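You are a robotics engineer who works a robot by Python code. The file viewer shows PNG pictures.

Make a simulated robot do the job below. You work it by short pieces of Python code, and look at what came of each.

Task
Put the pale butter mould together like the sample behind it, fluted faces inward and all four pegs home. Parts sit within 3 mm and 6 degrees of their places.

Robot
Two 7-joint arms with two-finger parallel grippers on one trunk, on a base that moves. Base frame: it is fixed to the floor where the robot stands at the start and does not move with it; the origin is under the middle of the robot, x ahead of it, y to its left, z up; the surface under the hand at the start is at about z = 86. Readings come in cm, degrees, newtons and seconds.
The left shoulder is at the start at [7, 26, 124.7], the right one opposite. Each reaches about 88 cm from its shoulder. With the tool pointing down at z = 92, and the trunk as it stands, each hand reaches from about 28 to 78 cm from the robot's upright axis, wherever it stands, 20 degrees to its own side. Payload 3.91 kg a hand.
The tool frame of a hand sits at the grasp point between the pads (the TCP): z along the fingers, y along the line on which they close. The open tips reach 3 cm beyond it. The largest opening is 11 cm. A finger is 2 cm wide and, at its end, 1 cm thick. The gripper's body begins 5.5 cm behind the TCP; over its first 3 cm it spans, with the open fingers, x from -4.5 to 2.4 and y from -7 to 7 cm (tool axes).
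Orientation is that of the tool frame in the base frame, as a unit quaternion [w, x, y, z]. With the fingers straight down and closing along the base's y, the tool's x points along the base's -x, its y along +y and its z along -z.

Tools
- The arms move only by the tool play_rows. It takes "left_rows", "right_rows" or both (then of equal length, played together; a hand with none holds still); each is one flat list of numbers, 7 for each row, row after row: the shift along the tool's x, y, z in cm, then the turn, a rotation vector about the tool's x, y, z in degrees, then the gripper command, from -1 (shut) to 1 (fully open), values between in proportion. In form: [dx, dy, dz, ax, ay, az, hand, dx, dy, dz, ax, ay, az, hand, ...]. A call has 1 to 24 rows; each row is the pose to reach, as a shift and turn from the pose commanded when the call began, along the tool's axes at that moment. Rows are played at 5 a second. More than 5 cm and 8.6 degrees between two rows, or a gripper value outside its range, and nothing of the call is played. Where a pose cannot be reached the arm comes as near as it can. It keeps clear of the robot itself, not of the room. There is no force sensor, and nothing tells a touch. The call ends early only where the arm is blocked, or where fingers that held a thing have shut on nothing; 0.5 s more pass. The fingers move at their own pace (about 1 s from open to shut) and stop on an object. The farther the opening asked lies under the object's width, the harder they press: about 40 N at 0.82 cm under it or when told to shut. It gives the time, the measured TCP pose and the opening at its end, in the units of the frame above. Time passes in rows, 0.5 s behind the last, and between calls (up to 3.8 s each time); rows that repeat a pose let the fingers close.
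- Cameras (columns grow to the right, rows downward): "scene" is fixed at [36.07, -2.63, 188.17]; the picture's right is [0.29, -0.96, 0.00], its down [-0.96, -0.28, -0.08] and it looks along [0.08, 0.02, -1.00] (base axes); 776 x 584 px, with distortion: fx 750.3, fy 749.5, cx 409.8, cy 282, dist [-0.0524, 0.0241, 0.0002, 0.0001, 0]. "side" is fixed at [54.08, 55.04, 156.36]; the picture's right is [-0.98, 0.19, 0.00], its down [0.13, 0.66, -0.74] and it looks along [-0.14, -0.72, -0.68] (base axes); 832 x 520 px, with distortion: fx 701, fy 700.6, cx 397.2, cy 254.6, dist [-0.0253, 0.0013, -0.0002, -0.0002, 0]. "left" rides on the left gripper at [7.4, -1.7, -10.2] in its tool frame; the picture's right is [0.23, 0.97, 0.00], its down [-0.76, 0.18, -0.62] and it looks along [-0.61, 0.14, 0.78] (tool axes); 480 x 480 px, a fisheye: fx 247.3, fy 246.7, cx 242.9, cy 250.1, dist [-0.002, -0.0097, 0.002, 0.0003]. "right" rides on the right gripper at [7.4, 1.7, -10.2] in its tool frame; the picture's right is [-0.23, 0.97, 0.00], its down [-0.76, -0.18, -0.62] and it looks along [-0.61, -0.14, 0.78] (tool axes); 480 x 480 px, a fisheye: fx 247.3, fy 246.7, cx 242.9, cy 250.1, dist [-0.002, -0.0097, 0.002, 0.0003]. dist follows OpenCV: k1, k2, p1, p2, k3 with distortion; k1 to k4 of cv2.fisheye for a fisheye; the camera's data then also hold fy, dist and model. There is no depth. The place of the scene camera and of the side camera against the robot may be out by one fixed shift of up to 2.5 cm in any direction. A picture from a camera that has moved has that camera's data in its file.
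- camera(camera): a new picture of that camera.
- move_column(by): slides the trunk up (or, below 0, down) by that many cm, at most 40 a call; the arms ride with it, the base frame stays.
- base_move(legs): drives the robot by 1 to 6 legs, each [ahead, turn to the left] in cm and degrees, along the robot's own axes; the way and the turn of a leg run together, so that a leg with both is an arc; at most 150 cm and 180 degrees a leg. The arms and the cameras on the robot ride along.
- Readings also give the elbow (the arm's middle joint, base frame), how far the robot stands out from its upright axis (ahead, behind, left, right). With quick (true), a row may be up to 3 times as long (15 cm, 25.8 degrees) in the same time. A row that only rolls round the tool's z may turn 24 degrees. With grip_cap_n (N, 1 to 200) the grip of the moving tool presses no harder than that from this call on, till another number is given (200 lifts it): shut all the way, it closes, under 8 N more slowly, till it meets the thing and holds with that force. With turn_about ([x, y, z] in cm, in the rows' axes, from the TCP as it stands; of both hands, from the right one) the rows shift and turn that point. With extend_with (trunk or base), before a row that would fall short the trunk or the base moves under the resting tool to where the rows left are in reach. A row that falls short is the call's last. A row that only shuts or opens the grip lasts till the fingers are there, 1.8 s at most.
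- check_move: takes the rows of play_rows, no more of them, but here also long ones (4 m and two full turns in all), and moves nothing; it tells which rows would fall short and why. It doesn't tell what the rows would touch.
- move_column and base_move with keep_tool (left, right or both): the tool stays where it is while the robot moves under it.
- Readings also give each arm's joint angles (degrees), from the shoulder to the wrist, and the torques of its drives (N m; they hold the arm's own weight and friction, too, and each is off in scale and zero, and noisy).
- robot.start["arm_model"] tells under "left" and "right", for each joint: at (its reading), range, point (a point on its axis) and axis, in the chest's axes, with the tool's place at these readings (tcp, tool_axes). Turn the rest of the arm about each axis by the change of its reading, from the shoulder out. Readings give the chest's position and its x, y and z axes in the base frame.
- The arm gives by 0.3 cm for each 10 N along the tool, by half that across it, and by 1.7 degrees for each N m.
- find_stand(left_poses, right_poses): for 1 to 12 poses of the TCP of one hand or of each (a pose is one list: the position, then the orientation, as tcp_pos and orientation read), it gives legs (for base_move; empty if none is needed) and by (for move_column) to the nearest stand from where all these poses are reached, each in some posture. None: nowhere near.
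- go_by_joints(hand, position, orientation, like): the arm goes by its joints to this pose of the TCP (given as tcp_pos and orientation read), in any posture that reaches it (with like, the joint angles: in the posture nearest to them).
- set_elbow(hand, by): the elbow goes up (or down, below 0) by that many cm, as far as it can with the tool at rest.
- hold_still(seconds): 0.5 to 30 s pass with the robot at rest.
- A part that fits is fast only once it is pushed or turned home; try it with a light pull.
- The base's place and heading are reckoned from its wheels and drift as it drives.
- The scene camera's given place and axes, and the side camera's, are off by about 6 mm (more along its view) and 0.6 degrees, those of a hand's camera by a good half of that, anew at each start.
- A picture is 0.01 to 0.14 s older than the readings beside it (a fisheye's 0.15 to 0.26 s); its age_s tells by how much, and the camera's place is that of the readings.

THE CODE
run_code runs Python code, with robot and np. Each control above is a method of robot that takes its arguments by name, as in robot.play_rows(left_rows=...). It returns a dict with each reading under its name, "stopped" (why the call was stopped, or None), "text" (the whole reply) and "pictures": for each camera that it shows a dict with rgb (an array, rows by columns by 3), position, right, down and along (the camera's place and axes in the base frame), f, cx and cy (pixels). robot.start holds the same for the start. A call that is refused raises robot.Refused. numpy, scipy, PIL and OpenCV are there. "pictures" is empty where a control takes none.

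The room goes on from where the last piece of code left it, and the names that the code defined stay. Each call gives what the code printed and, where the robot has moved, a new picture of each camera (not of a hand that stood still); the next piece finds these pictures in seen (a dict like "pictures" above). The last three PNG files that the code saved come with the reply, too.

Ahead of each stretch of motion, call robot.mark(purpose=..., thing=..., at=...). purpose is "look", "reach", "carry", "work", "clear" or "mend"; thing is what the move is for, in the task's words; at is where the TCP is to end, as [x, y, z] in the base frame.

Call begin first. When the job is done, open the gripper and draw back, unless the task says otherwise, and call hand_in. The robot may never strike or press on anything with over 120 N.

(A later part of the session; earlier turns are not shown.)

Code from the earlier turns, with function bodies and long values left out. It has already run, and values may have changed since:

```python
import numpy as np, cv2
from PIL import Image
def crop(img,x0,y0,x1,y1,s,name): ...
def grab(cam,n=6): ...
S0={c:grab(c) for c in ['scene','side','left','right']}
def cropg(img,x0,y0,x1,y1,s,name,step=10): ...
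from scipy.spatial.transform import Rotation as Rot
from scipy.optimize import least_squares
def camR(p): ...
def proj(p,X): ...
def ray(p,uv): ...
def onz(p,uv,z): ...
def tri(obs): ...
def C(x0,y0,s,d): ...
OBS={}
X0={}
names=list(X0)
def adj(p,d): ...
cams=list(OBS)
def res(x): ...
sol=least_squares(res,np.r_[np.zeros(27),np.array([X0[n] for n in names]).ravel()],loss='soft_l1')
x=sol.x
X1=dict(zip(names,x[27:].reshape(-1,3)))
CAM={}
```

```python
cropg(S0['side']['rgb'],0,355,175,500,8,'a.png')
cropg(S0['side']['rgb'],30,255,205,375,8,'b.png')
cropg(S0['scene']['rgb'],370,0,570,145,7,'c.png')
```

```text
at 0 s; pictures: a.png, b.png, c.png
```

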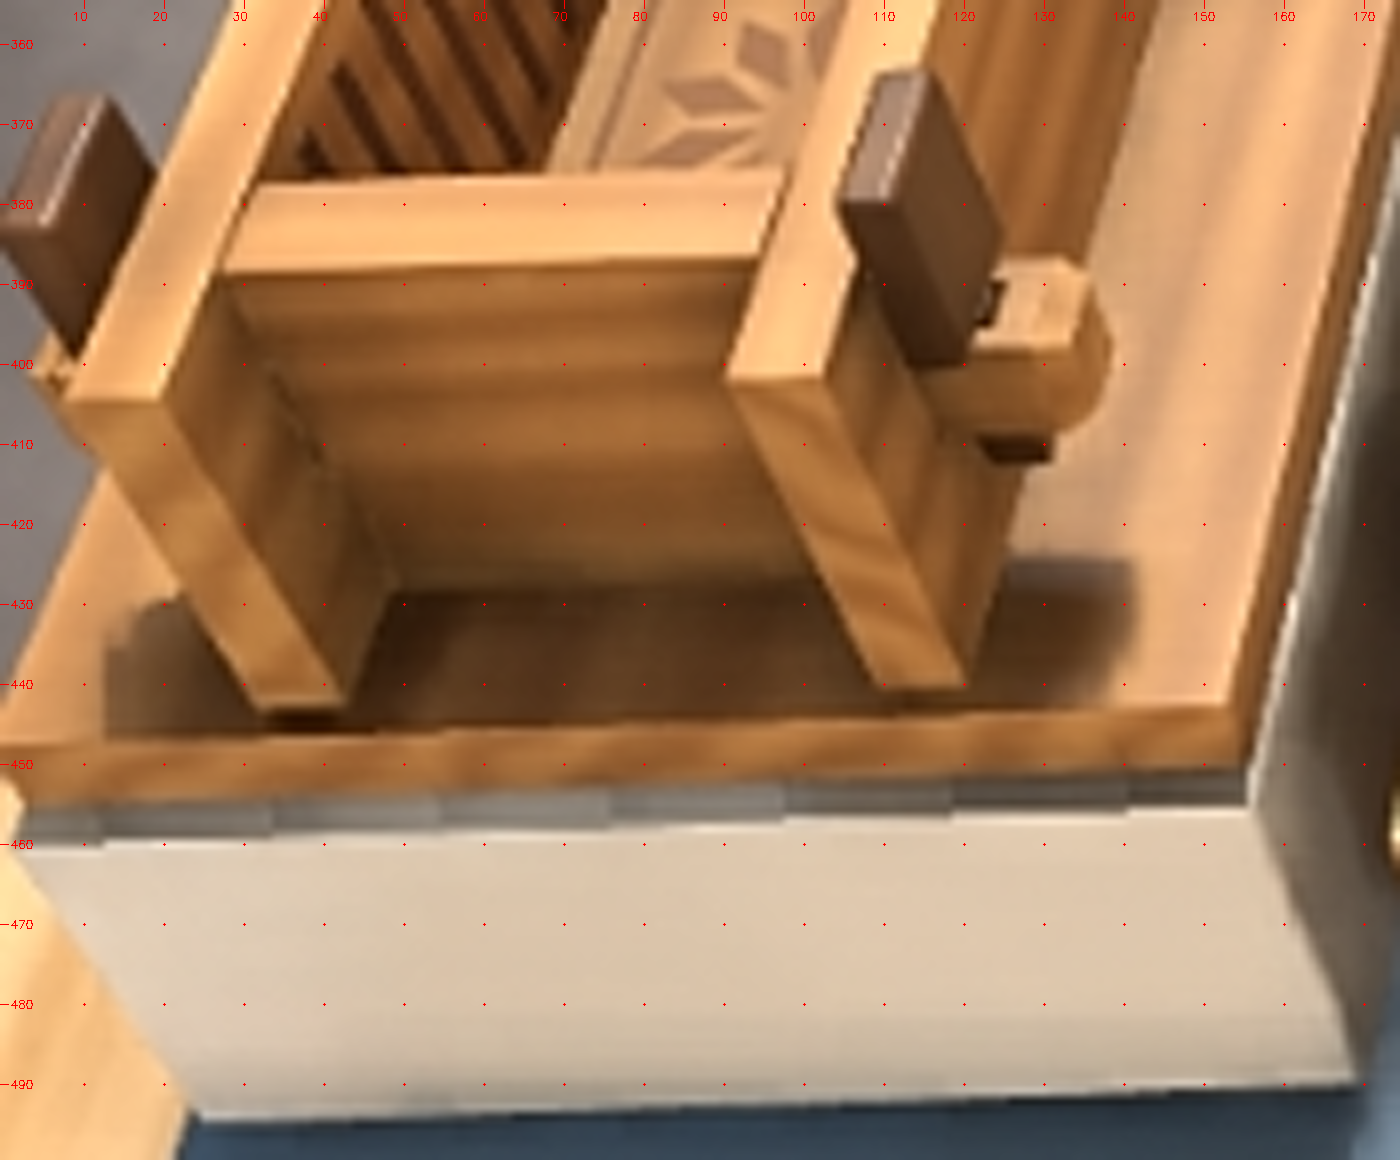

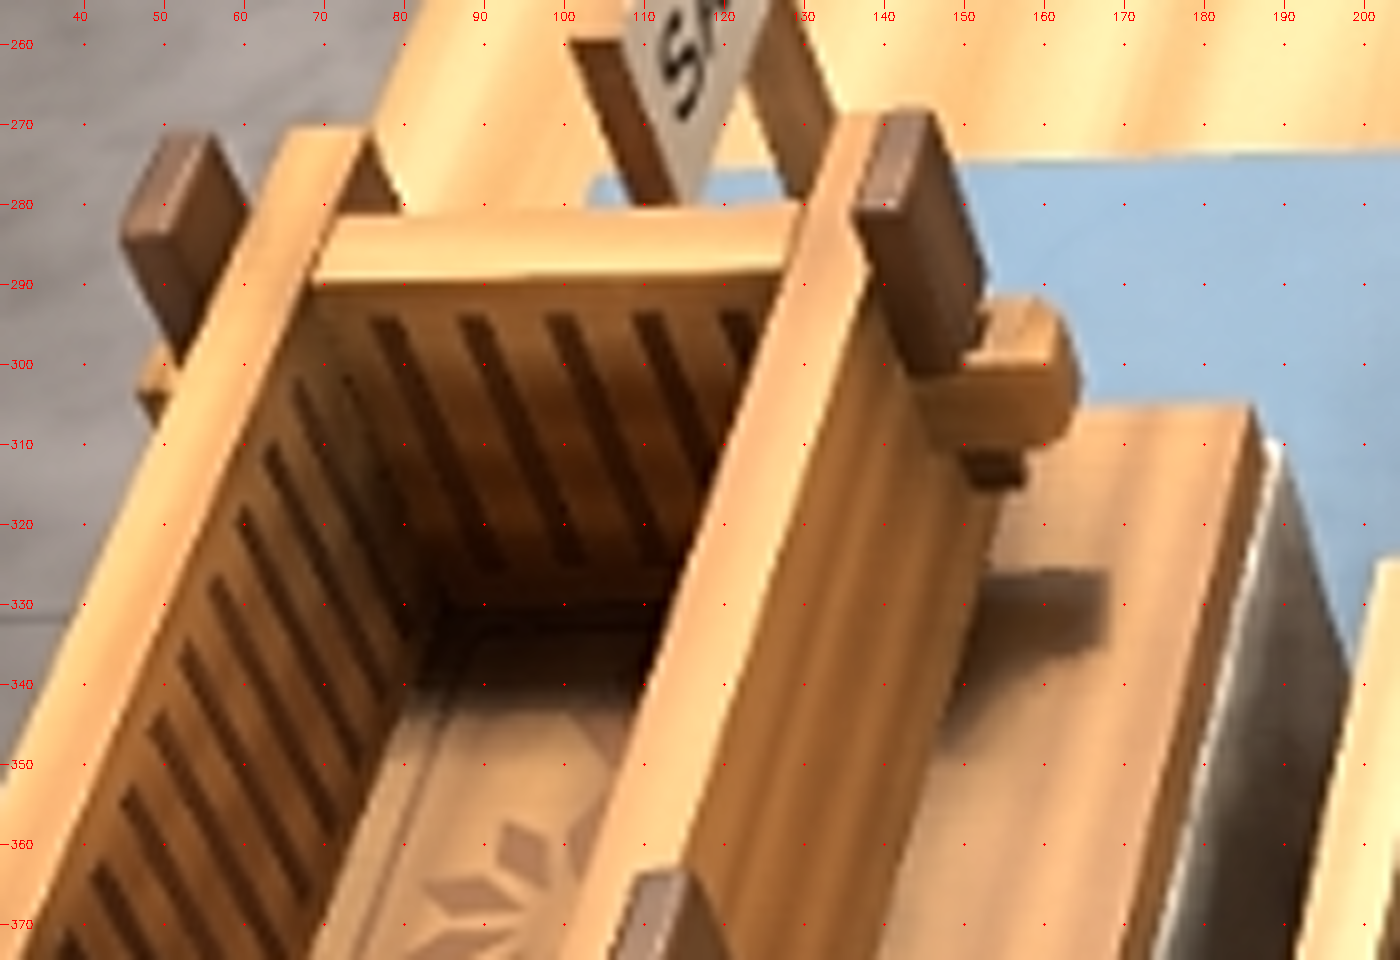

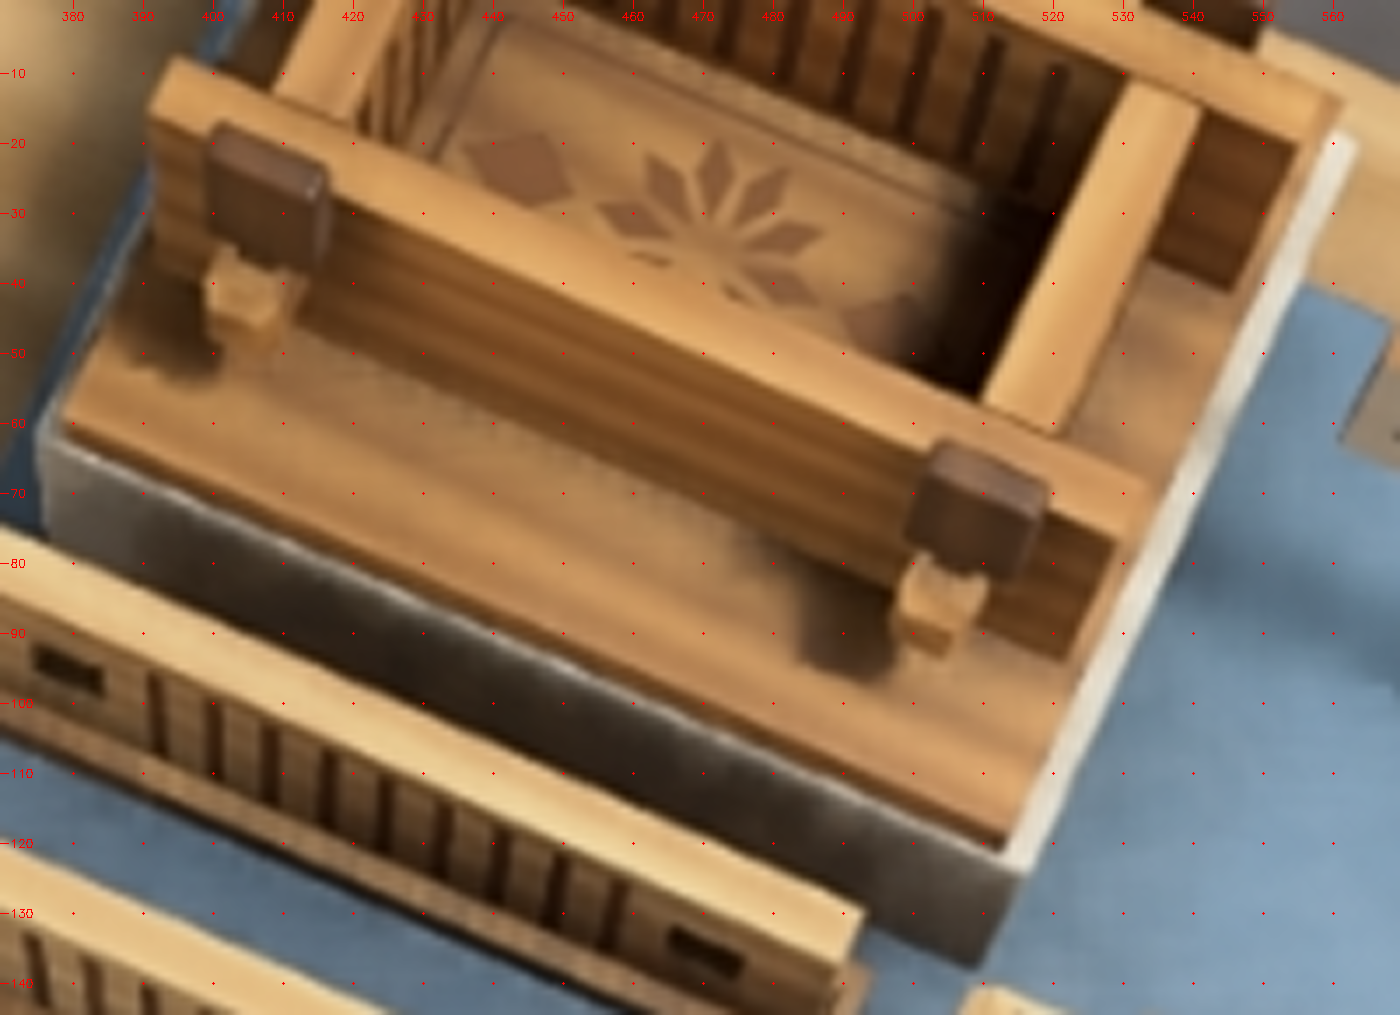

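```python
yaw=np.degrees(np.arctan2(*( (X1['bFL']+X1['bFR']-X1['bNL']-X1['bNR'])[[1,0]]))); yaw2=np.degrees(np.arctan2(*( (X1['bFL']-X1['bFR']+X1['bNL']-X1['bNR'])[[1,0]])))-90
print(yaw,yaw2)
YAW=(yaw+yaw2)/2; O=np.mean([X1[k] for k in ['bFL','bFR','bNL','bNR']],0)
RL=Rot.from_euler('z',YAW,degrees=True).as_matrix()
def toL(X): return (np.asarray(X)-O)@RL
def frL(X): return np.asarray(X)@RL.T+O
print(O)
for n in names: print(n,toL(X1[n]))
sc=C(370,0,7,dict(sbNL=(62,414),sbNR=(1005,832),sLfl=(174,58),sLnl=(150,110),sLnr=(1120,540),sLfr=(1147,485),pkL=(268,156),pkR=(985,472),sEfi=(1129,74),sEfo=(1202,107),sEno=(1057,434),sEni=(982,399),plNL=(38,432),plNR=(1026,872),s2nr=(1298,143)))
sd={**C(0,355,8,dict(sbNL=(1227,702),sLfl=(727,378),sLnl=(820,376),pkL=(884,136),plNL=(1248,805))),**C(30,255,8,dict(sbNR=(1251,404),sLfr=(840,113),pkR=(893,160),sEfi=(312,284),sEfo=(341,214),sEno=(803,203),sEni=(778,269),plNR=(1279,440),s2nr=(369,128)))}
for k in sd:
    X,e=tri([(CAM['scene'],sc[k]),(CAM['side'],sd[k])]); print(k,toL(X),e)
def onplane(p,uv,ax,val):
    v=ray(p,uv)@RL; o=toL(p['position']); return o+v*(val-o[ax])/v[ax]
```

```text
-8.045301649492012 -8.19866614608604
[46.61  2.93 88.39]
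E1fl [ 16.73 -10.82   6.09]
E1fr [ 16.8  -17.46   5.96]
E1hl [16.09 -9.1   4.12]
E1hr [ 16.07 -19.16   4.04]
E1nl [ 15.38 -10.86   6.03]
E1nr [ 15.42 -17.41   6.  ]
E2fl [ 22.26 -10.86   6.09]
E2fr [ 22.28 -17.38   6.05]
E2hl [21.62 -9.12  4.11]
E2nl [ 20.9  -10.84   6.09]
E2nr [ 20.93 -17.4    6.01]
L1fl [16.63 13.2   5.55]
L1fr [16.66 -5.27  5.41]
L1nl [15.51 13.21  5.54]
L1nr [15.5  -5.28  5.4 ]
L2fl [22.15 13.19  5.61]
L2fr [22.21 -5.26  5.44]
L2nl [21.04 13.19  5.5 ]
L2nr [21.03 -5.3   5.4 ]
bFL [7.83 9.64 0.07]
bFR [ 7.8  -9.62 -0.01]
bNL [-7.8   9.65  0.06]
bNR [-7.83 -9.67 -0.12]
dL [0.03 3.84 0.09]
dR [ 0.04 -3.8  -0.02]
gLfi [3.41 6.   0.03]
gLfo [ 3.41  7.45 -0.03]
gLni [-3.32  6.    0.03]
gLno [-3.34  7.48  0.03]
gRfi [ 3.38 -5.98 -0.1 ]
gRfo [ 3.38 -7.45 -0.03]
gRni [-3.35 -6.01 -0.11]
gRno [-3.36 -7.47 -0.04]
p1 [  6.92 -18.14   5.4 ]
p2 [  2.11 -18.13   5.42]
p3 [ -2.67 -18.1    5.46]
p4 [ -7.48 -18.1    5.41]
star [ 0.02 -0.02 -0.04]
sbNL [24.13 12.08  7.16] [array([-0. ,  0.1]), array([-0.2, -0. ])]
sLfl [28.55 11.65 13.75] [array([ 0., -0.]), array([0.1, 0. ])]
sLnl [27.49 11.64 13.72] [array([-0.1,  0.2]), array([-0.3, -0. ])]
pkL [26.98  9.15 15.1 ] [array([-0.1,  0.3]), array([-0.4, -0.1])]
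plNL [24.11 12.65  5.68] [array([-0.1,  0.3]), array([-0.4, -0. ])]
sbNR [24.11 -7.05  7.02] [array([-0.,  0.]), array([-0., -0.])]
sLfr [28.58 -6.83 13.53] [array([ 0.1, -0.2]), array([0.2, 0. ])]
pkR [26.94 -4.25 15.06] [array([-0.1,  0.3]), array([-0.3, -0.1])]
sEfi [35.18 -3.6  13.65] [array([-0.1,  0.4]), array([-0.5, -0.1])]
sEfo [35.18 -5.   13.63] [array([-0.1,  0.3]), array([-0.4, -0.1])]
sEno [28.74 -5.05 13.5 ] [array([-0.1,  0.2]), array([-0.2, -0. ])]
sEni [28.73 -3.62 13.63] [array([-0.1,  0.2]), array([-0.2, -0. ])]
plNR [24.1  -7.71  5.5 ] [array([ 0., -0.]), array([0., 0.])]
s2nr [35.3  -6.78 13.59] [array([-0.1,  0.3]), array([-0.3, -0.1])]
at 0 s; pictures: none, as the robot has not moved
```

```python
sd=C(0,355,8,dict(tenTop=(1072,348),tenBot=(1050,436),tenBotIn=(945,436),tenTopIn=(975,347),pegTL=(838,205),pegTR=(893,205),pegBL=(912,369),pegBR=(963,367),tipL=(988,464),tipR=(1047,463),Lb1=(878,689),Lb2=(963,687),Lt1=(727,378),Lt2=(820,376),baseB=(1246,768),plB=(1358,1081),Eb=(600,585),Et=(600,259)))
for k,v in dict(tenTop=9.85,tenBot=9.85,tenBotIn=9.85,tenTopIn=9.85,pegTL=10.25,pegTR=10.25,pegBL=10.25,pegBR=10.25,tipL=9.5,tipR=9.5,Lb1=11.65,Lb2=11.65,Lt1=11.65,Lt2=11.65,baseB=12.08,plB=12.65,Eb=9.85,Et=9.85).items():
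    print(k,onplane(CAM['side'],sd[k],1,v)-[31.95,0,7.16])
sd=C(165,240,5,dict(E1ten1=(447,305),E1ten2=(497,304),E1h1=(451,324),E1h2=(479,324),E1h3=(478,351),E1h4=(449,351),E1c1=(432,370),E1c2=(488,368),E1t1=(441,386),E1t2=(478,385)))
for k in sd: print(k,onplane(CAM['side'],sd[k],2,4.1))
sd=C(165,240,5,dict(L1b1=(363,1236),L1b2=(414,1234),L2b1=(103,1246),L2b2=(152,1244)))
for k in sd: print(k,onplane(CAM['side'],sd[k],1,13.2))
sc=C(330,60,5,dict(a=(223,158),b=(274,179),c=(274,201),d=(224,181),e=(679,356),f=(733,380),g=(728,402),h=(676,379)))
for k in sc: print('mort',k,onplane(CAM['scene'],sc[k],0,21.03))
cropg(S0['right']['rgb'],350,155,480,245,10,'a.png')
cropg(S0['scene']['rgb'],480,130,605,235,10,'b.png')
cropg(S0['side']['rgb'],240,0,680,240,3,'c.png',20)
```

```text
tenTop [-6.54  9.85  4.51]
tenBot [-5.8   9.85  2.69]
tenBotIn [-4.51  9.85  2.76]
tenTopIn [-5.37  9.85  4.6 ]
pegTL [-4.76 10.25  8.03]
pegTR [-5.4  10.25  8.  ]
pegBL [-4.73 10.25  4.73]
pegBR [-5.36 10.25  4.74]
tipL [-4.66  9.5   1.63]
tipR [-5.41  9.5   1.61]
Lb1 [-3.32 11.65 -0.1 ]
Lb2 [-4.39 11.65 -0.12]
Lt1 [-3.4  11.65  6.59]
Lt2 [-4.49 11.65  6.57]
baseB [-7.72 12.08 -1.53]
plB [-7.72 12.65 -8.47]
Eb [ 0.75  9.85 -0.25]
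Et [-1.39  9.85  6.61]
E1ten1 [ 16.64 -10.24   4.1 ]
E1ten2 [ 15.37 -10.22   4.1 ]
E1h1 [16.47 -9.57  4.1 ]
E1h2 [15.76 -9.54  4.1 ]
E1h3 [15.69 -8.61  4.1 ]
E1h4 [16.42 -8.64  4.1 ]
E1c1 [16.78 -8.01  4.1 ]
E1c2 [15.39 -8.02  4.1 ]
E1t1 [16.5  -7.46  4.1 ]
E1t2 [15.58 -7.45  4.1 ]
L1b1 [16.64 13.2  -0.24]
L1b2 [15.55 13.2  -0.24]
L2b1 [22.2  13.2  -0.26]
L2b2 [21.16 13.2  -0.25]
mort a [21.03 11.44  3.58]
mort b [21.03  9.93  3.7 ]
mort c [21.03 10.    1.83]
mort d [21.03 11.51  1.66]
mort e [21.03 -1.93  3.8 ]
mort f [21.03 -3.5   3.79]
mort g [21.03 -3.55  1.75]
mort h [21.03 -2.    1.75]
at 0 s; pictures: a.png, b.png, c.png
```

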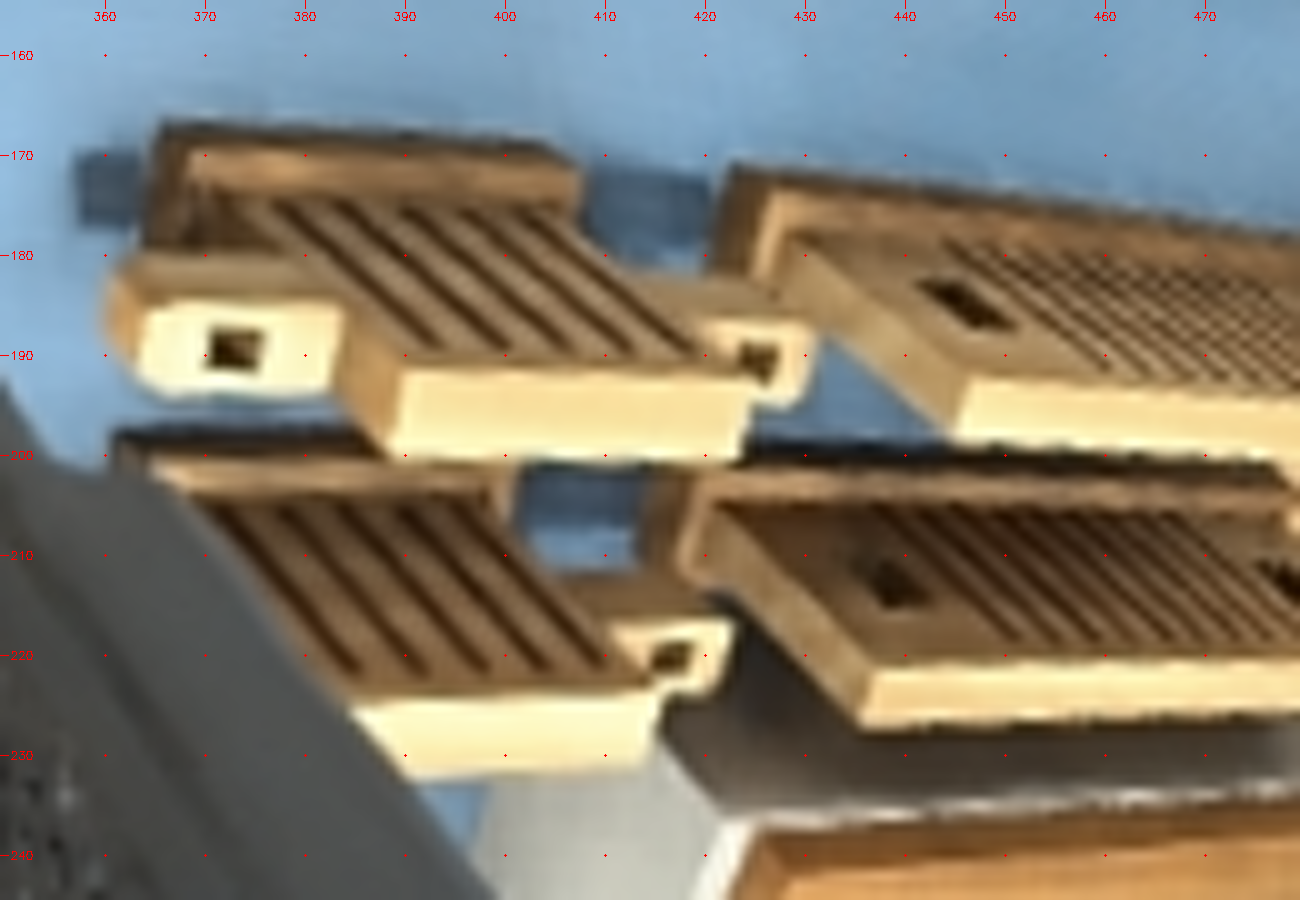

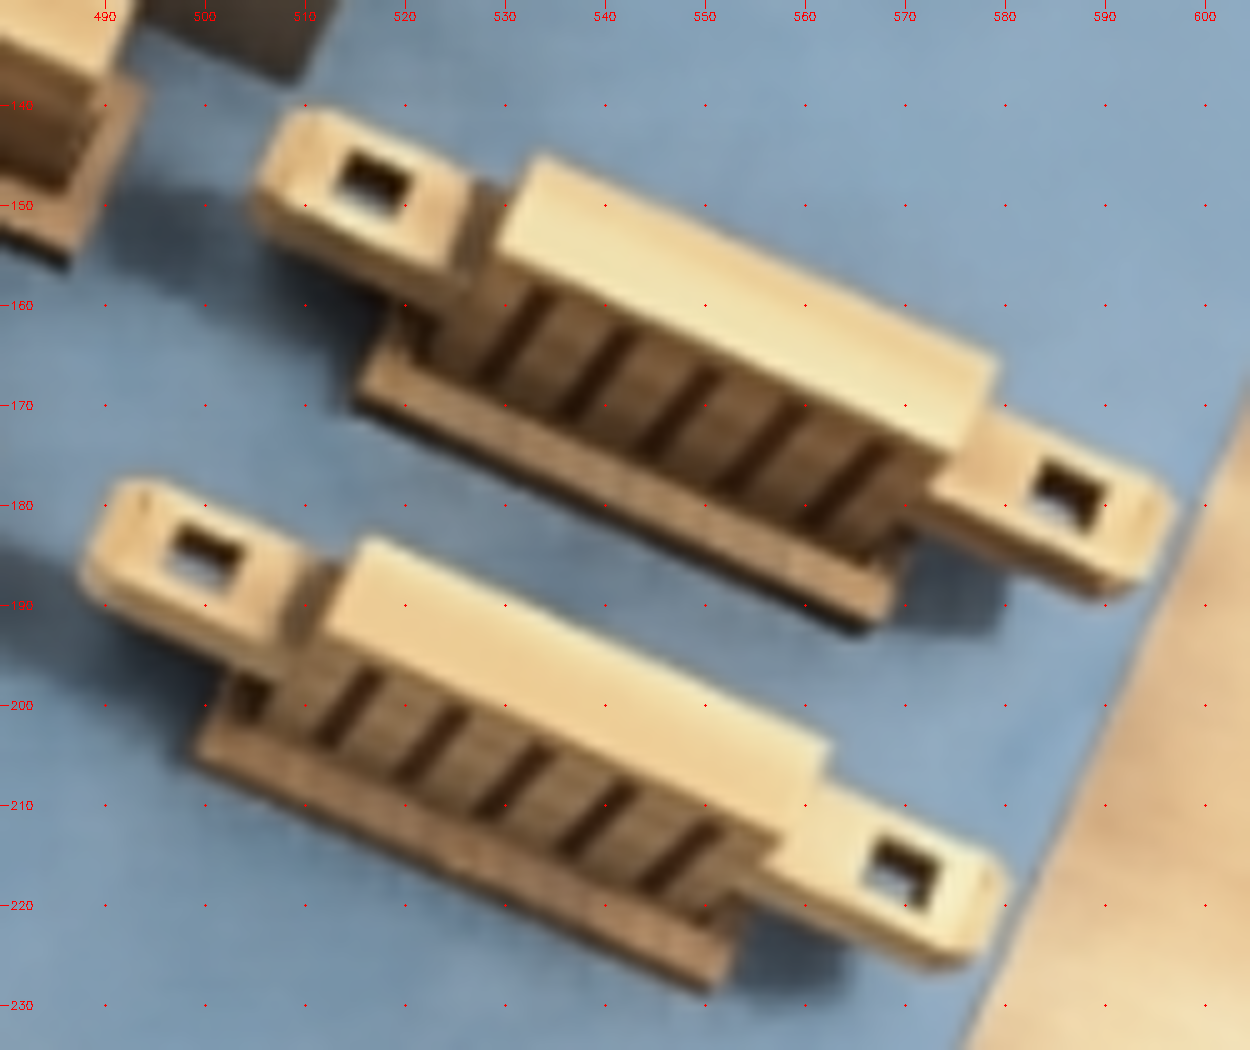

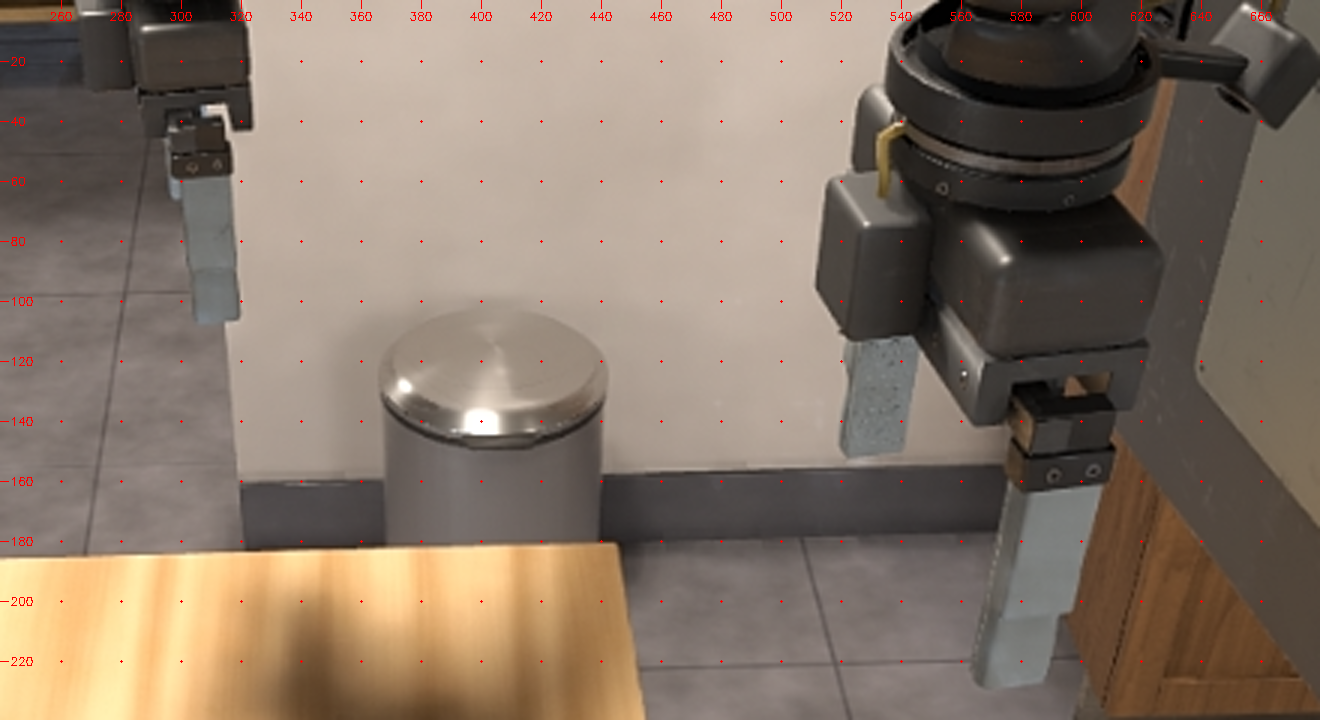

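```python
st=robot.start
def Rq(q): return Rot.from_quat([q[1],q[2],q[3],q[0]]).as_matrix()
def toolray(p,uv,pos,R):
    return (p['position']-pos)@R, ray(p,uv)@R
def ontool(p,uv,pos,R,ax,val):
    o,v=toolray(p,uv,pos,R); return o+v*(val-o[ax])/v[ax]
lp=np.array(st['left_tcp_pos']); lR=Rq(st['left_orientation']); rp=np.array(st['right_tcp_pos']); rR=Rq(st['right_orientation'])
print(repr(st['right_orientation']),repr(st['right_tcp_pos']), list(st['right_orientation']), list(S0['right']['right']), list(S0['right']['position']))
sd=C(240,0,3,dict(t1=(978,687),t2=(1047,684),rb1=(985,424),rb2=(1140,412),rt1=(988,365),rt2=(1147,340),b1=(1000,250),b2=(1163,255),f1=(843,458),f2=(903,454)))
for k in sd: print(k,ontool(CAM['side'],sd[k],lp,lR,2,3 if k[0] in 'tf' else -5.5), ontool(CAM['side'],sd[k],lp,lR,1,5.5))
cropg(S0['right']['rgb'],40,170,470,480,3,'a.png',20)
cropg(S0['scene']['rgb'],660,240,776,420,6,'b.png')
cropg(S0['scene']['rgb'],250,320,400,470,6,'c.png')
```

```text
[0.001, 0.0, 1.0, 0.0] [50.67, -34.8, 111.76] [0.001, 0.0, 1.0, 0.0] [np.float64(0.2272), np.float64(0.9738), np.float64(-0.0012)] [np.float64(43.36), np.float64(-33.34), np.float64(122.15)]
t1 [-1.27  6.26  3.  ] [-0.86  5.5   3.7 ]
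t2 [0.74 6.5  3.  ] [1.33 5.5  3.93]
rb1 [-2.2   5.39 -5.5 ] [-2.26  5.5  -5.57]
rb2 [ 2.06  5.6  -5.5 ] [ 2.12  5.5  -5.43]
rt1 [-1.07  2.67 -5.5 ] [-2.49  5.5  -7.39]
rt2 [ 3.76  2.25 -5.5 ] [ 1.8   5.5  -7.66]
b1 [ 1.58 -3.26 -5.5 ] [ -2.75   5.5  -10.69]
b2 [ 6.22 -2.12 -5.5 ] [  1.67   5.5  -10.11]
f1 [-1.46 -5.52  3.  ] [-6.07  5.5  -4.98]
f2 [ 0.55 -5.38  3.  ] [-4.41  5.5  -4.9 ]
at 0 s; pictures: a.png, b.png, c.png
```

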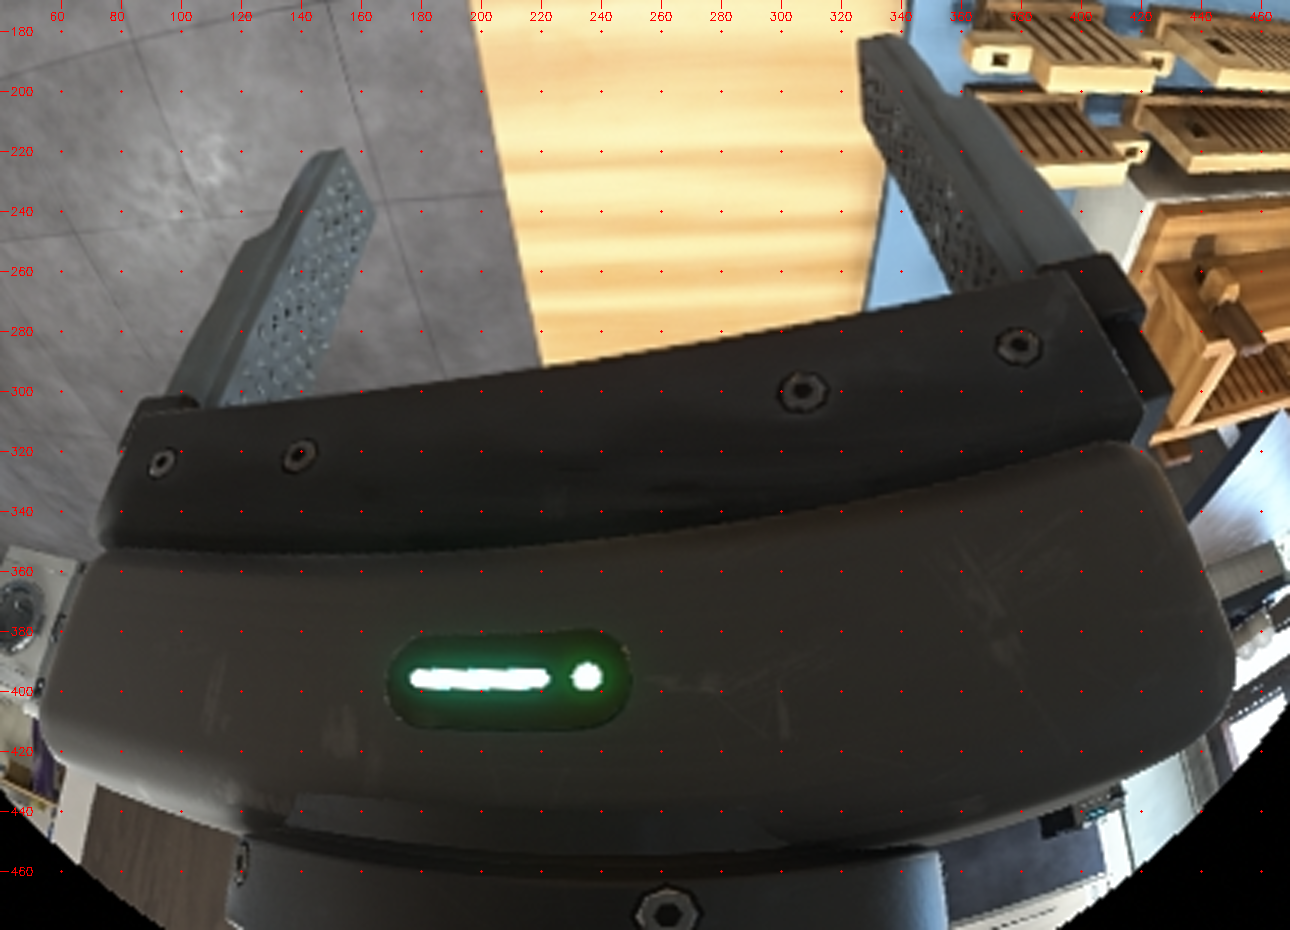

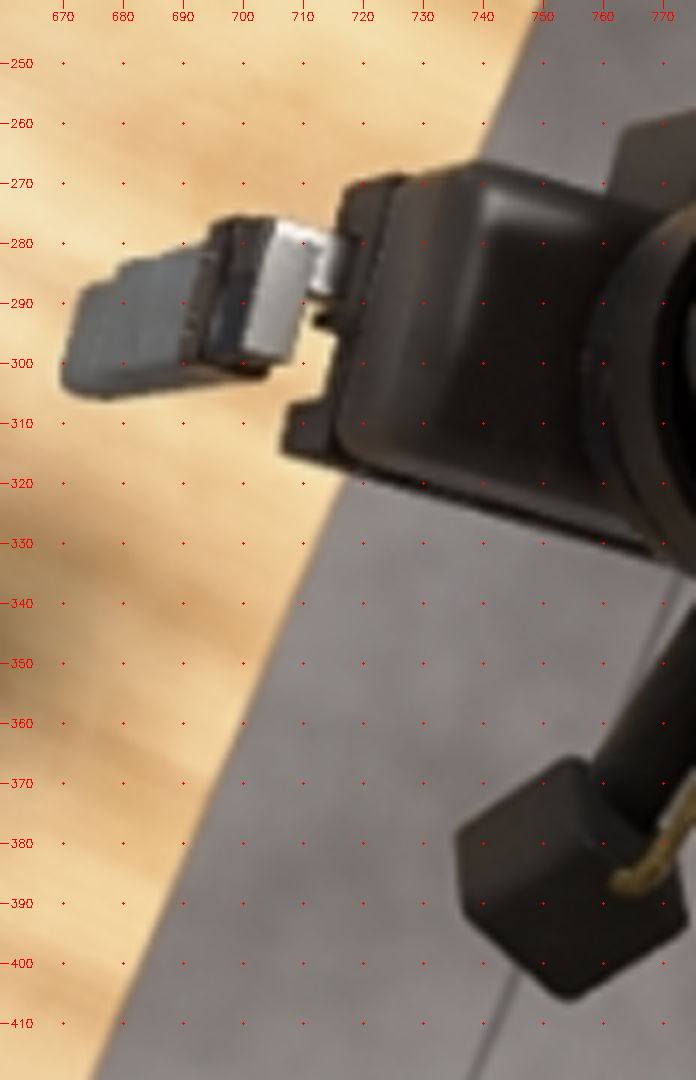

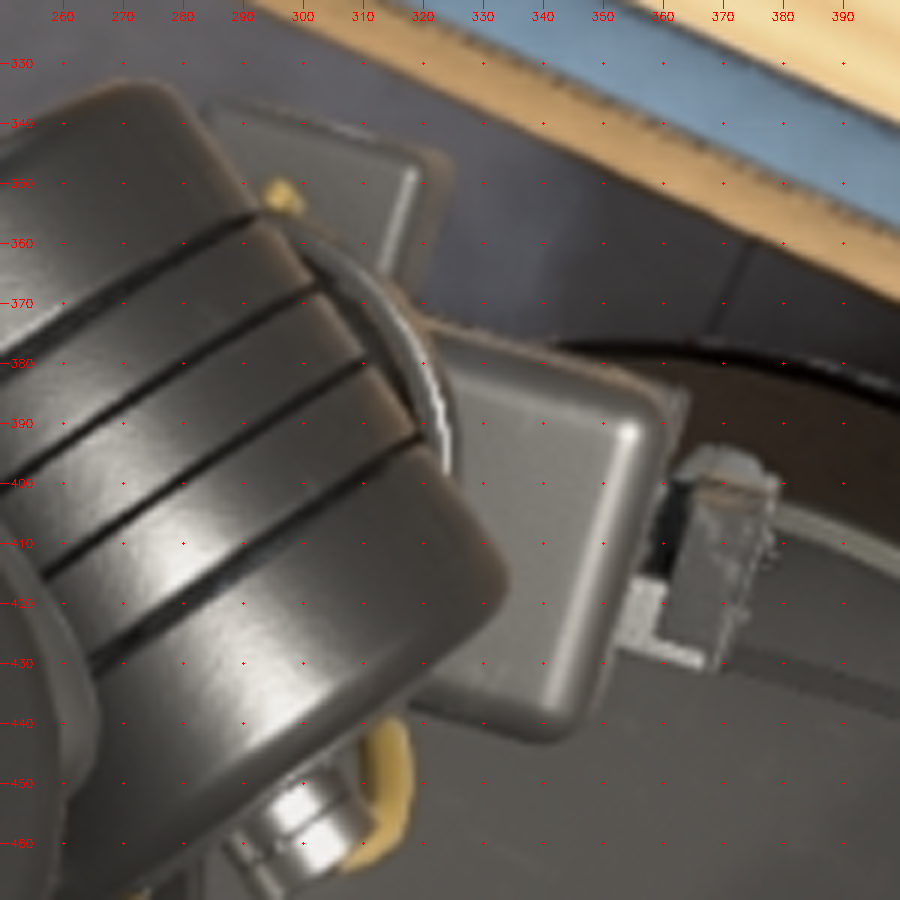

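```python
lib=r'''
import numpy as np, cv2
from scipy.ndimage import map_coordinates, gaussian_filter1d
PAR={};PRI={}
def par(n,v,s):
    v=np.atleast_1d(np.array(v,float)); PAR[n]=v.copy(); PRI[n]=(v.copy(),np.ones_like(v)*np.array(s,float))
def rv(d): return cv2.Rodrigues(np.radians(np.asarray(d,float)))[0]
def Rz(a): return rv([0,0,a])
R0=np.diag([-1.,1,-1])
def loop(p): return [(p[i],p[(i+1)%len(p)]) for i in range(len(p))]
def rect(x0,x1,y0,y1,z): return loop([(x0,y0,z),(x1,y0,z),(x1,y1,z),(x0,y1,z)])
def boxe(x0,x1,y0,y1,z0,z1): return rect(x0,x1,y0,y1,z1)+rect(x0,x1,y0,y1,z0)+[((x,y,z0),(x,y,z1)) for x in(x0,x1) for y in(y0,y1)]
def g_base():
    a,b,gu,gi,go,dc,du,dv,r0,r1,rm,w=PAR['sB']
    S=rect(-a,a,-b,b,0)+rect(-gu,gu,gi,go,0)+rect(-gu,gu,-go,-gi,0)
    for s in(1,-1): S+=loop([(du,s*dc,0),(0,s*dc+dv,0),(-du,s*dc,0),(0,s*dc-dv,0)])
    for k in range(10):
        t=np.radians(90+36*k); c,s=np.cos(t),np.sin(t)
        S+=loop([(r0*c,r0*s,0),(rm*c-w*s,rm*s+w*c,0),(r1*c,r1*s,0),(rm*c+w*s,rm*s-w*c,0)])
    return S,[(-a,a,-b,b,-1.4,0)]
def g_end():  # origin top centre, x thickness, y length
    t,w,H,z1,z2,yc,yt,hc,hy,hx=PAR['sE']
    S=rect(-t,t,-w,w,0)+rect(-t,t,-w,w,-H)
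    for s in(1,-1):
        S+=rect(-hx,hx,s*hc-hy,s*hc+hy,-z1)+[((-t,s*w,-z1),(t,s*w,-z1))]
        for x in(t,-t):
            S+=[((x,s*w,0),(x,s*w,-z1)),((x,s*w,-z2),(x,s*w,-H)),((x,s*w,-z1),(x,s*yc,-z1)),((x,s*w,-z2),(x,s*yc,-z2))]
    return S,[(-t,t,-w,w,-H,0),(-t,t,-yt,yt,-z2,-z1)]
def g_long():
    t,w,H,mc,my,z1,z2=PAR['sL']
    S=boxe(-t,t,-w,w,-H,0)
    for s in(1,-1):
        for x in(t,-t): S+=loop([(x,s*mc-my,-z1),(x,s*mc+my,-z1),(x,s*mc+my,-z2),(x,s*mc-my,-z2)])
    return S,[(-t,t,-w,w,-H,0)]
def g_peg():
    t,w,h,sx,sy,H=PAR['sP']
    return boxe(-t,t,-w,w,-h,0)+boxe(-sx,sx,-sy,sy,-H,-h)[4:],[(-t,t,-w,w,-h,0),(-sx,sx,-sy,sy,-H,-h)]
GEO={'B':g_base,'E':g_end,'L':g_long,'P':g_peg}
STATIC=[(14.7,17.45,-6.05,14,-1.4,-.25),(20.25,23,-6.05,14,-1.4,-.25),(14.6,17.55,-18.2,-10.1,-1.4,-.25),(20.1,23.1,-18.2,-10.1,-1.4,-.25),(-9,8.4,-20,-16.2,-1.4,2.05)]
def gripboxes(gap):
    g=gap/2
    return [(-1.1,1.1,g-.1,g+1.1,-5.5,3.1),(-1.1,1.1,-g-1.1,-g+.1,-5.5,3.1),(-1.3,1.3,g-.1,g+1.6,-5.5,.3),(-1.3,1.3,-g-1.6,-g+.1,-5.5,.3),(-2.4,2.4,-5.7,5.7,-11,-5.35),(-4.7,0,-2.4,2.4,-12,-6.5),(-4,4,-4,4,-16,-12),(-7,7,-7,7,-32,-16)]
def layout(): return Rz(PAR['lay'][3]),PAR['lay'][:3]
def toolpose(sh,hand):
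    R,p=sh[hand]; d=PAR[sh[hand+'_k']]; return rv(d[3:])@R,p+d[:3]
def bodypose(sh,b):
    RL,O=layout()
    if b=='B': return RL,O
    fr,k,Rn=sh['state'][b]; d=PAR[k]; R=rv(d[3:])@Rn
    A,o=(RL,O) if fr=='L' else toolpose(sh,fr)
    return A@R,o+A@d[:3]
def campose(sh,c):
    p=sh['pics'][c]; q=dict(p); d=PAR['c_'+c]
    if c in('scene','side'):
        R=camR(p)@rv(d[3:]).T; q['position']=p['position']+d[:3]+PAR['shift']
    else:
        A,o=toolpose(sh,c); Rm,pm=MOUNT[c]
        R=Rm@rv(d[3:]).T@A.T; q['position']=o+A@(pm+d[:3])
    q['right'],q['down'],q['along']=R; return q
def occl(sh,c):
    L=[]; RL,O=layout()
    for b in ['B']+list(sh['state']):
        R,o=bodypose(sh,b); L+=[(R,o,x) for x in GEO[b[0]]()[1]]
    L+=[(RL,O,x) for x in STATIC]
    for h in('left','right'):
        R,o=toolpose(sh,h); L+=[(R,o,x) for x in gripboxes(sh[h+'_gap'])]
        if c!=h:
            y=1.7 if h=='right' else -1.7
            L+=[(R,o,(3,10.5,y-2.2,y+2.2,-14,-9))]
    return L
def visible(cp,X,L):
    vis=np.ones(len(X),bool)
    for R,o,b in L:
        a=(cp-o)@R; d=(X-cp)@R; lo=np.array(b[0::2])+.01; hi=np.array(b[1::2])-.01
        d=np.where(abs(d)<1e-9,1e-9,d); t0=(lo-a)/d; t1=(hi-a)/d
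        tn=np.minimum(t0,t1).max(1); tf=np.maximum(t0,t1).min(1)
        vis&=~((tn<tf)&(tn<1)&(tf>0))
    return vis
def samples(sh,c,b,step=1.5,margin=1.5):
    q=campose(sh,c); R,o=bodypose(sh,b); S=np.array(GEO[b[0]]()[0],float)@R.T+o
    A=proj(q,S[:,0]);B=proj(q,S[:,1]); ln=np.linalg.norm(A-B,axis=1); I=[];T=[]
    for i,l in enumerate(ln):
        if l<2*margin+.3 or l>2000: continue
        n=max(1,int((l-2*margin)/step)); t=(margin+(np.arange(n)+.5)/n*(l-2*margin))/l; I+=[i]*n; T+=list(t)
    if not I: return None
    I=np.array(I);T=np.array(T); D=S[I,1]-S[I,0]; X=S[I,0]+D*T[:,None]
    uv=proj(q,X); tg=proj(q,X+D*1e-3)-uv; tg/=np.linalg.norm(tg,axis=1)[:,None]
    h,w=q['rgb'].shape[:2]
    ok=(uv[:,0]>4)&(uv[:,0]<w-5)&(uv[:,1]>4)&(uv[:,1]<h-5)&visible(q['position'],X,occl(sh,c))
    if q['model']=='fisheye': ok&=np.hypot(uv[:,0]-q['cx'],uv[:,1]-q['cy'])<262
    if not ok.any(): return None
    return I[ok],T[ok],uv[ok],np.c_[-tg[ok,1],tg[ok,0]]
def measure(sh,c,b,rng=2.0,thr=7):
    s=samples(sh,c,b)
    if s is None: return None
    I,T,uv,N=s; img=sh['pics'][c]['rgb'].astype(np.float32)
    g=img@np.array([.45,.45,.1],np.float32); ch=(img[...,0]-img[...,2])*.5
    k=np.arange(-rng-1,rng+1.01,.125); Pp=uv[:,None]+N[:,None]*k[None,:,None]
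    G=[gaussian_filter1d(map_coordinates(im,[Pp[...,1],Pp[...,0]],order=3,mode='nearest'),3,axis=1,order=1)*8 for im in(g,ch)]
    M=np.hypot(*G); pk=np.zeros_like(M,bool); pk[:,1:-1]=(M[:,1:-1]>=M[:,:-2])&(M[:,1:-1]>M[:,2:]); pk&=abs(k)[None]<=rng
    sc=np.where(pk,M*np.exp(-.5*(k/(rng*.8))**2)[None],0); j=sc.argmax(1); r=np.arange(len(j))
    ok=(sc[r,j]>0)&(M[r,j]>thr); j=np.clip(j,1,len(k)-2)
    off=k[j]+.125*.5*(M[r,j-1]-M[r,j+1])/np.minimum(M[r,j-1]-2*M[r,j]+M[r,j+1],-1e-6)
    if ok.sum()<3: return None
    return dict(sh=sh,c=c,b=b,I=I[ok],T=T[ok],uv=(uv+N*off[:,None])[ok],N=N[ok],sg=(G[0][r,j]/np.maximum(M[r,j],1e-6))[ok],w=np.clip(M[r,j]/25,.3,1)[ok])
def mres(m,cache):
    t=m['b'][0]
    if t not in cache: cache[t]=np.array(GEO[t]()[0],float)
    S=cache[t]; R,o=bodypose(m['sh'],m['b']); X=(S[m['I'],0]*(1-m['T'])[:,None]+S[m['I'],1]*m['T'][:,None])@R.T+o
    return ((proj(campose(m['sh'],m['c']),X)-m['uv'])*m['N']).sum(1)-PAR['b_'+m['c']][0]*m['sg']
def deps(m):
    sh,c,b=m['sh'],m['c'],m['b']; D={'lay','s'+b[0],'c_'+c,'b_'+c}
    D.add('shift' if c in('scene','side') else sh[c+'_k'])
    if b!='B':
        fr,k,_=sh['state'][b]; D.add(k)
        if fr!='L': D.add(sh[fr+'_k'])
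    return D
EXTRA=[]
def solve(Ms,free,it=5,sig=.6,cs=.35):
    free=list(dict.fromkeys(free)); idx={};n=0
    for k in free: idx[k]=n;n+=len(PAR[k])
    for _ in range(it):
        H=np.zeros((n,n));g=np.zeros(n); cache={}
        items=[(m,deps(m)) for m in Ms]+EXTRA
        for m,D in items:
            ks=[k for k in free if k in D]
            if not ks: continue
            isM=isinstance(m,dict)
            r=mres(m,cache) if isM else m(); J=[];cols=[]
            for k in ks:
                for i in range(len(PAR[k])):
                    PAR[k][i]+=1e-4; r2=mres(m,{} if k[0]=='s' and k!='shift' else cache) if isM else m(); PAR[k][i]-=1e-4
                    J.append((r2-r)/1e-4); cols.append(idx[k]+i)
            J=np.array(J).T; w=m['w']/(1+(r/cs)**2)/sig**2 if isM else np.ones(len(r))
            H[np.ix_(cols,cols)]+=J.T@(J*w[:,None]); g[cols]+=J.T@(w*r)
        for k in free:
            s=slice(idx[k],idx[k]+len(PAR[k])); H[s,s]+=np.diag(1/PRI[k][1]**2); g[s]+=(PAR[k]-PRI[k][0])/PRI[k][1]**2
        d=-np.linalg.solve(H,g)
        for k in free: PAR[k]+=d[idx[k]:idx[k]+len(PAR[k])]
    sd=np.sqrt(np.diag(np.linalg.inv(H)))
    return {k:sd[idx[k]:idx[k]+len(PAR[k])] for k in free}
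def meas_all(shots,rng,cams=None,bodies=None):
    Ms=[]
    for sh in shots:
        for c in (cams or sh['use']):
            for b in ['B']+list(sh['state']):
                if bodies and not(b in bodies or b[0] in bodies): continue
                if (c,b) in sh.get('skip',()): continue
                m=measure(sh,c,b,rng)
                if m: Ms.append(m)
    return Ms
def overlay(sh,c,box,s,name=None,bodies=None,col=(0,255,0)):
    x0,y0,x1,y1=[int(v) for v in box]; h,w=sh['pics'][c]['rgb'].shape[:2]; x0=max(x0,0);y0=max(y0,0);x1=min(x1,w);y1=min(y1,h)
    im=cv2.resize(sh['pics'][c]['rgb'][y0:y1,x0:x1],None,fx=s,fy=s,interpolation=cv2.INTER_CUBIC).copy()
    for b in ['B']+list(sh['state']):
        if bodies is not None and not(b in bodies or b[0] in bodies): continue
        sm=samples(sh,c,b,5/s,.1)
        if sm is None: continue
        for u in sm[2]:
            X,Y=int((u[0]-x0+.5)*s-.5),int((u[1]-y0+.5)*s-.5)
            if 0<=X<im.shape[1] and 0<=Y<im.shape[0]: im[Y:Y+2,X:X+2]=(255,0,255) if b=='B' else ((0,200,0) if b[0]!='L' else (0,80,255))
    if name: Image.fromarray(im).save(name)
    return im
'''
open('lib.py','w').write(lib); exec(lib)
par('lay',[*O,YAW],[1,1,1,2])
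par('sB',[7.82,9.65,3.37,6.0,7.46,3.82,.85,1.15,.6,2.3,1.4,.37],.3)
par('sE',[.68,3.275,7.06,1.95,3.75,6.15,6.9,5.03,.465,.36],[.1,.1,.2,.2,.2,.001,.001,.1,.1,.1])
par('sL',[.575,9.23,6.5,6.73,.78,1.8,3.8],.2)
par('sP',[.375,1.05,3.4,.375,.3,6.4],.2)
par('shift',x[:3],1.5); PRI['shift'][0][:]=0
for i,c in enumerate(cams):
    par('c_'+c,np.zeros(6),[.4]*6 if c in('scene','side') else [.25]*3+[.3]*3); par('b_'+c,0,.3)
    if c in('scene','side'): PAR['c_'+c][:]=x[3+6*i:9+6*i]
    else: PAR['c_'+c][:]=np.r_[R0@x[3+6*i:6+6*i],R0@x[6+6*i:9+6*i]]
MOUNT={'right':(camR(S0['right'])@rR,(S0['right']['position']-rp)@rR),'left':(camR(S0['left'])@lR,(S0['left']['position']-lp)@lR)}
print(MOUNT)
I3=np.eye(3); STATE={}
for b,p in dict(E1=(16.08,-14.13,6.03),E2=(21.6,-14.13,6.03),L1=(16.08,3.96,5.47),L2=(21.6,3.96,5.47),P1=(6.92,-18.12,5.42),P2=(2.12,-18.12,5.42),P3=(-2.68,-18.12,5.42),P4=(-7.48,-18.12,5.42)).items():
    par(b+'_0',[*p,0,0,0],[.3,.3,.3,.5,.5,1]); STATE[b]=('L',b+'_0',I3)
par('tl0',np.zeros(6),[.07]*3+[.1]*3); par('tr0',np.zeros(6),[.07]*3+[.1]*3)
sh0=dict(pics=S0,state=dict(STATE),left=(lR,lp),right=(rR,rp),left_k='tl0',right_k='tr0',left_gap=11,right_gap=11,use=['scene','side','left','right'])
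SHOTS=[sh0]
GLOB=['lay','sB','sE','sL','shift']+['c_'+c for c in cams]+['b_'+c for c in cams]
import time; t0=time.time()
np.set_printoptions(precision=3)
for rng in(2,1.5,1.2):
    Ms=meas_all(SHOTS,rng,bodies='BEL'); sd=solve(Ms,GLOB+['tl0','tr0','E1_0','E2_0','L1_0','L2_0'],3)
for k in sd: print(k,PAR[k],sd[k])
print([(m['c'],m['b'],len(m['I']),round(float(np.median(abs(mres(m,{})))),2)) for m in Ms],time.time()-t0)
overlay(sh0,'scene',(280,60,620,400),4,'a.png');overlay(sh0,'side',(160,230,480,510),4,'b.png');overlay(sh0,'right',(340,10,480,240),5,'c.png');
```

```text
{'right': (array([[-0.23,  0.97,  0.  ],
       [-0.76, -0.18, -0.62],
       [-0.6 , -0.14,  0.78]]), array([  7.29,   1.46, -10.4 ])), 'left': (array([[ 0.23,  0.97,  0.  ],
       [-0.76,  0.18, -0.62],
       [-0.61,  0.14,  0.78]]), array([  7.38,  -1.73, -10.33]))}
lay [46.683  2.901 88.536 -8.311] [0.207 0.216 0.252 0.167]
sB [7.817 9.635 3.396 5.953 7.512 3.783 0.868 1.157 0.491 2.366 1.575 0.351] [0.033 0.04  0.02  0.026 0.032 0.022 0.033 0.044 0.077 0.096 0.063 0.024]
sE [0.687 3.264 7.06  1.986 3.765 6.15  6.9   5.014 0.466 0.364] [0.006 0.019 0.2   0.027 0.049 0.001 0.001 0.03  0.023 0.018]
sL [0.576 9.224 6.5   6.729 0.8   1.913 3.822] [0.006 0.039 0.2   0.037 0.026 0.048 0.064]
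shift [ 1.671 -0.293  1.186] [0.384 0.412 0.386]
c_scene [ 0.202  0.106  0.342  0.04  -0.207 -0.365] [0.309 0.328 0.29  0.167 0.143 0.167]
c_side [-0.083 -0.127 -0.258 -0.127  0.228 -0.022] [0.309 0.327 0.288 0.066 0.098 0.167]
c_left [ 0.156 -0.127 -0.039  0.195  0.146 -0.17 ] [0.197 0.205 0.193 0.19  0.174 0.181]
c_right [-0.105  0.137  0.081  0.047 -0.18   0.143] [0.197 0.206 0.192 0.186 0.152 0.182]
b_scene [0.071] [0.039]
b_side [0.071] [0.04]
b_left [0.224] [0.049]
b_right [0.106] [0.04]
tl0 [-0.012 -0.01   0.003 -0.018  0.012  0.021] [0.069 0.069 0.069 0.097 0.096 0.096]
tr0 [ 0.008  0.011 -0.006 -0.01  -0.019 -0.019] [0.069 0.069 0.069 0.097 0.096 0.096]
E1_0 [ 16.08  -14.065   6.149   0.135   0.134   0.067] [0.068 0.06  0.048 0.278 0.224 0.111]
E2_0 [ 21.593 -14.067   6.137   0.11   -0.089   0.046] [0.091 0.062 0.057 0.318 0.251 0.131]
L1_0 [16.076  4.004  5.486  0.047 -0.046  0.024] [0.067 0.025 0.044 0.162 0.194 0.058]
L2_0 [21.599  4.015  5.475  0.122 -0.085  0.016] [0.09  0.026 0.05  0.167 0.214 0.065]
[('scene', 'B', 617, 0.07), ('scene', 'E1', 162, 0.08), ('scene', 'E2', 164, 0.06), ('scene', 'L1', 232, 0.08), ('scene', 'L2', 230, 0.09), ('side', 'B', 619, 0.14), ('side', 'E1', 132, 0.16), ('side', 'E2', 128, 0.13), ('side', 'L1', 272, 0.13), ('side', 'L2', 276, 0.11), ('left', 'B', 345, 0.08), ('left', 'E1', 30, 0.22), ('left', 'E2', 4, 0.68), ('left', 'L1', 44, 0.2), ('right', 'B', 151, 0.11), ('right', 'E1', 110, 0.11), ('right', 'E2', 35, 0.12), ('right', 'L1', 64, 0.14), ('right', 'L2', 81, 0.09)] 1.3851068019866943
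at 0 s; pictures: a.png, b.png, c.png
```

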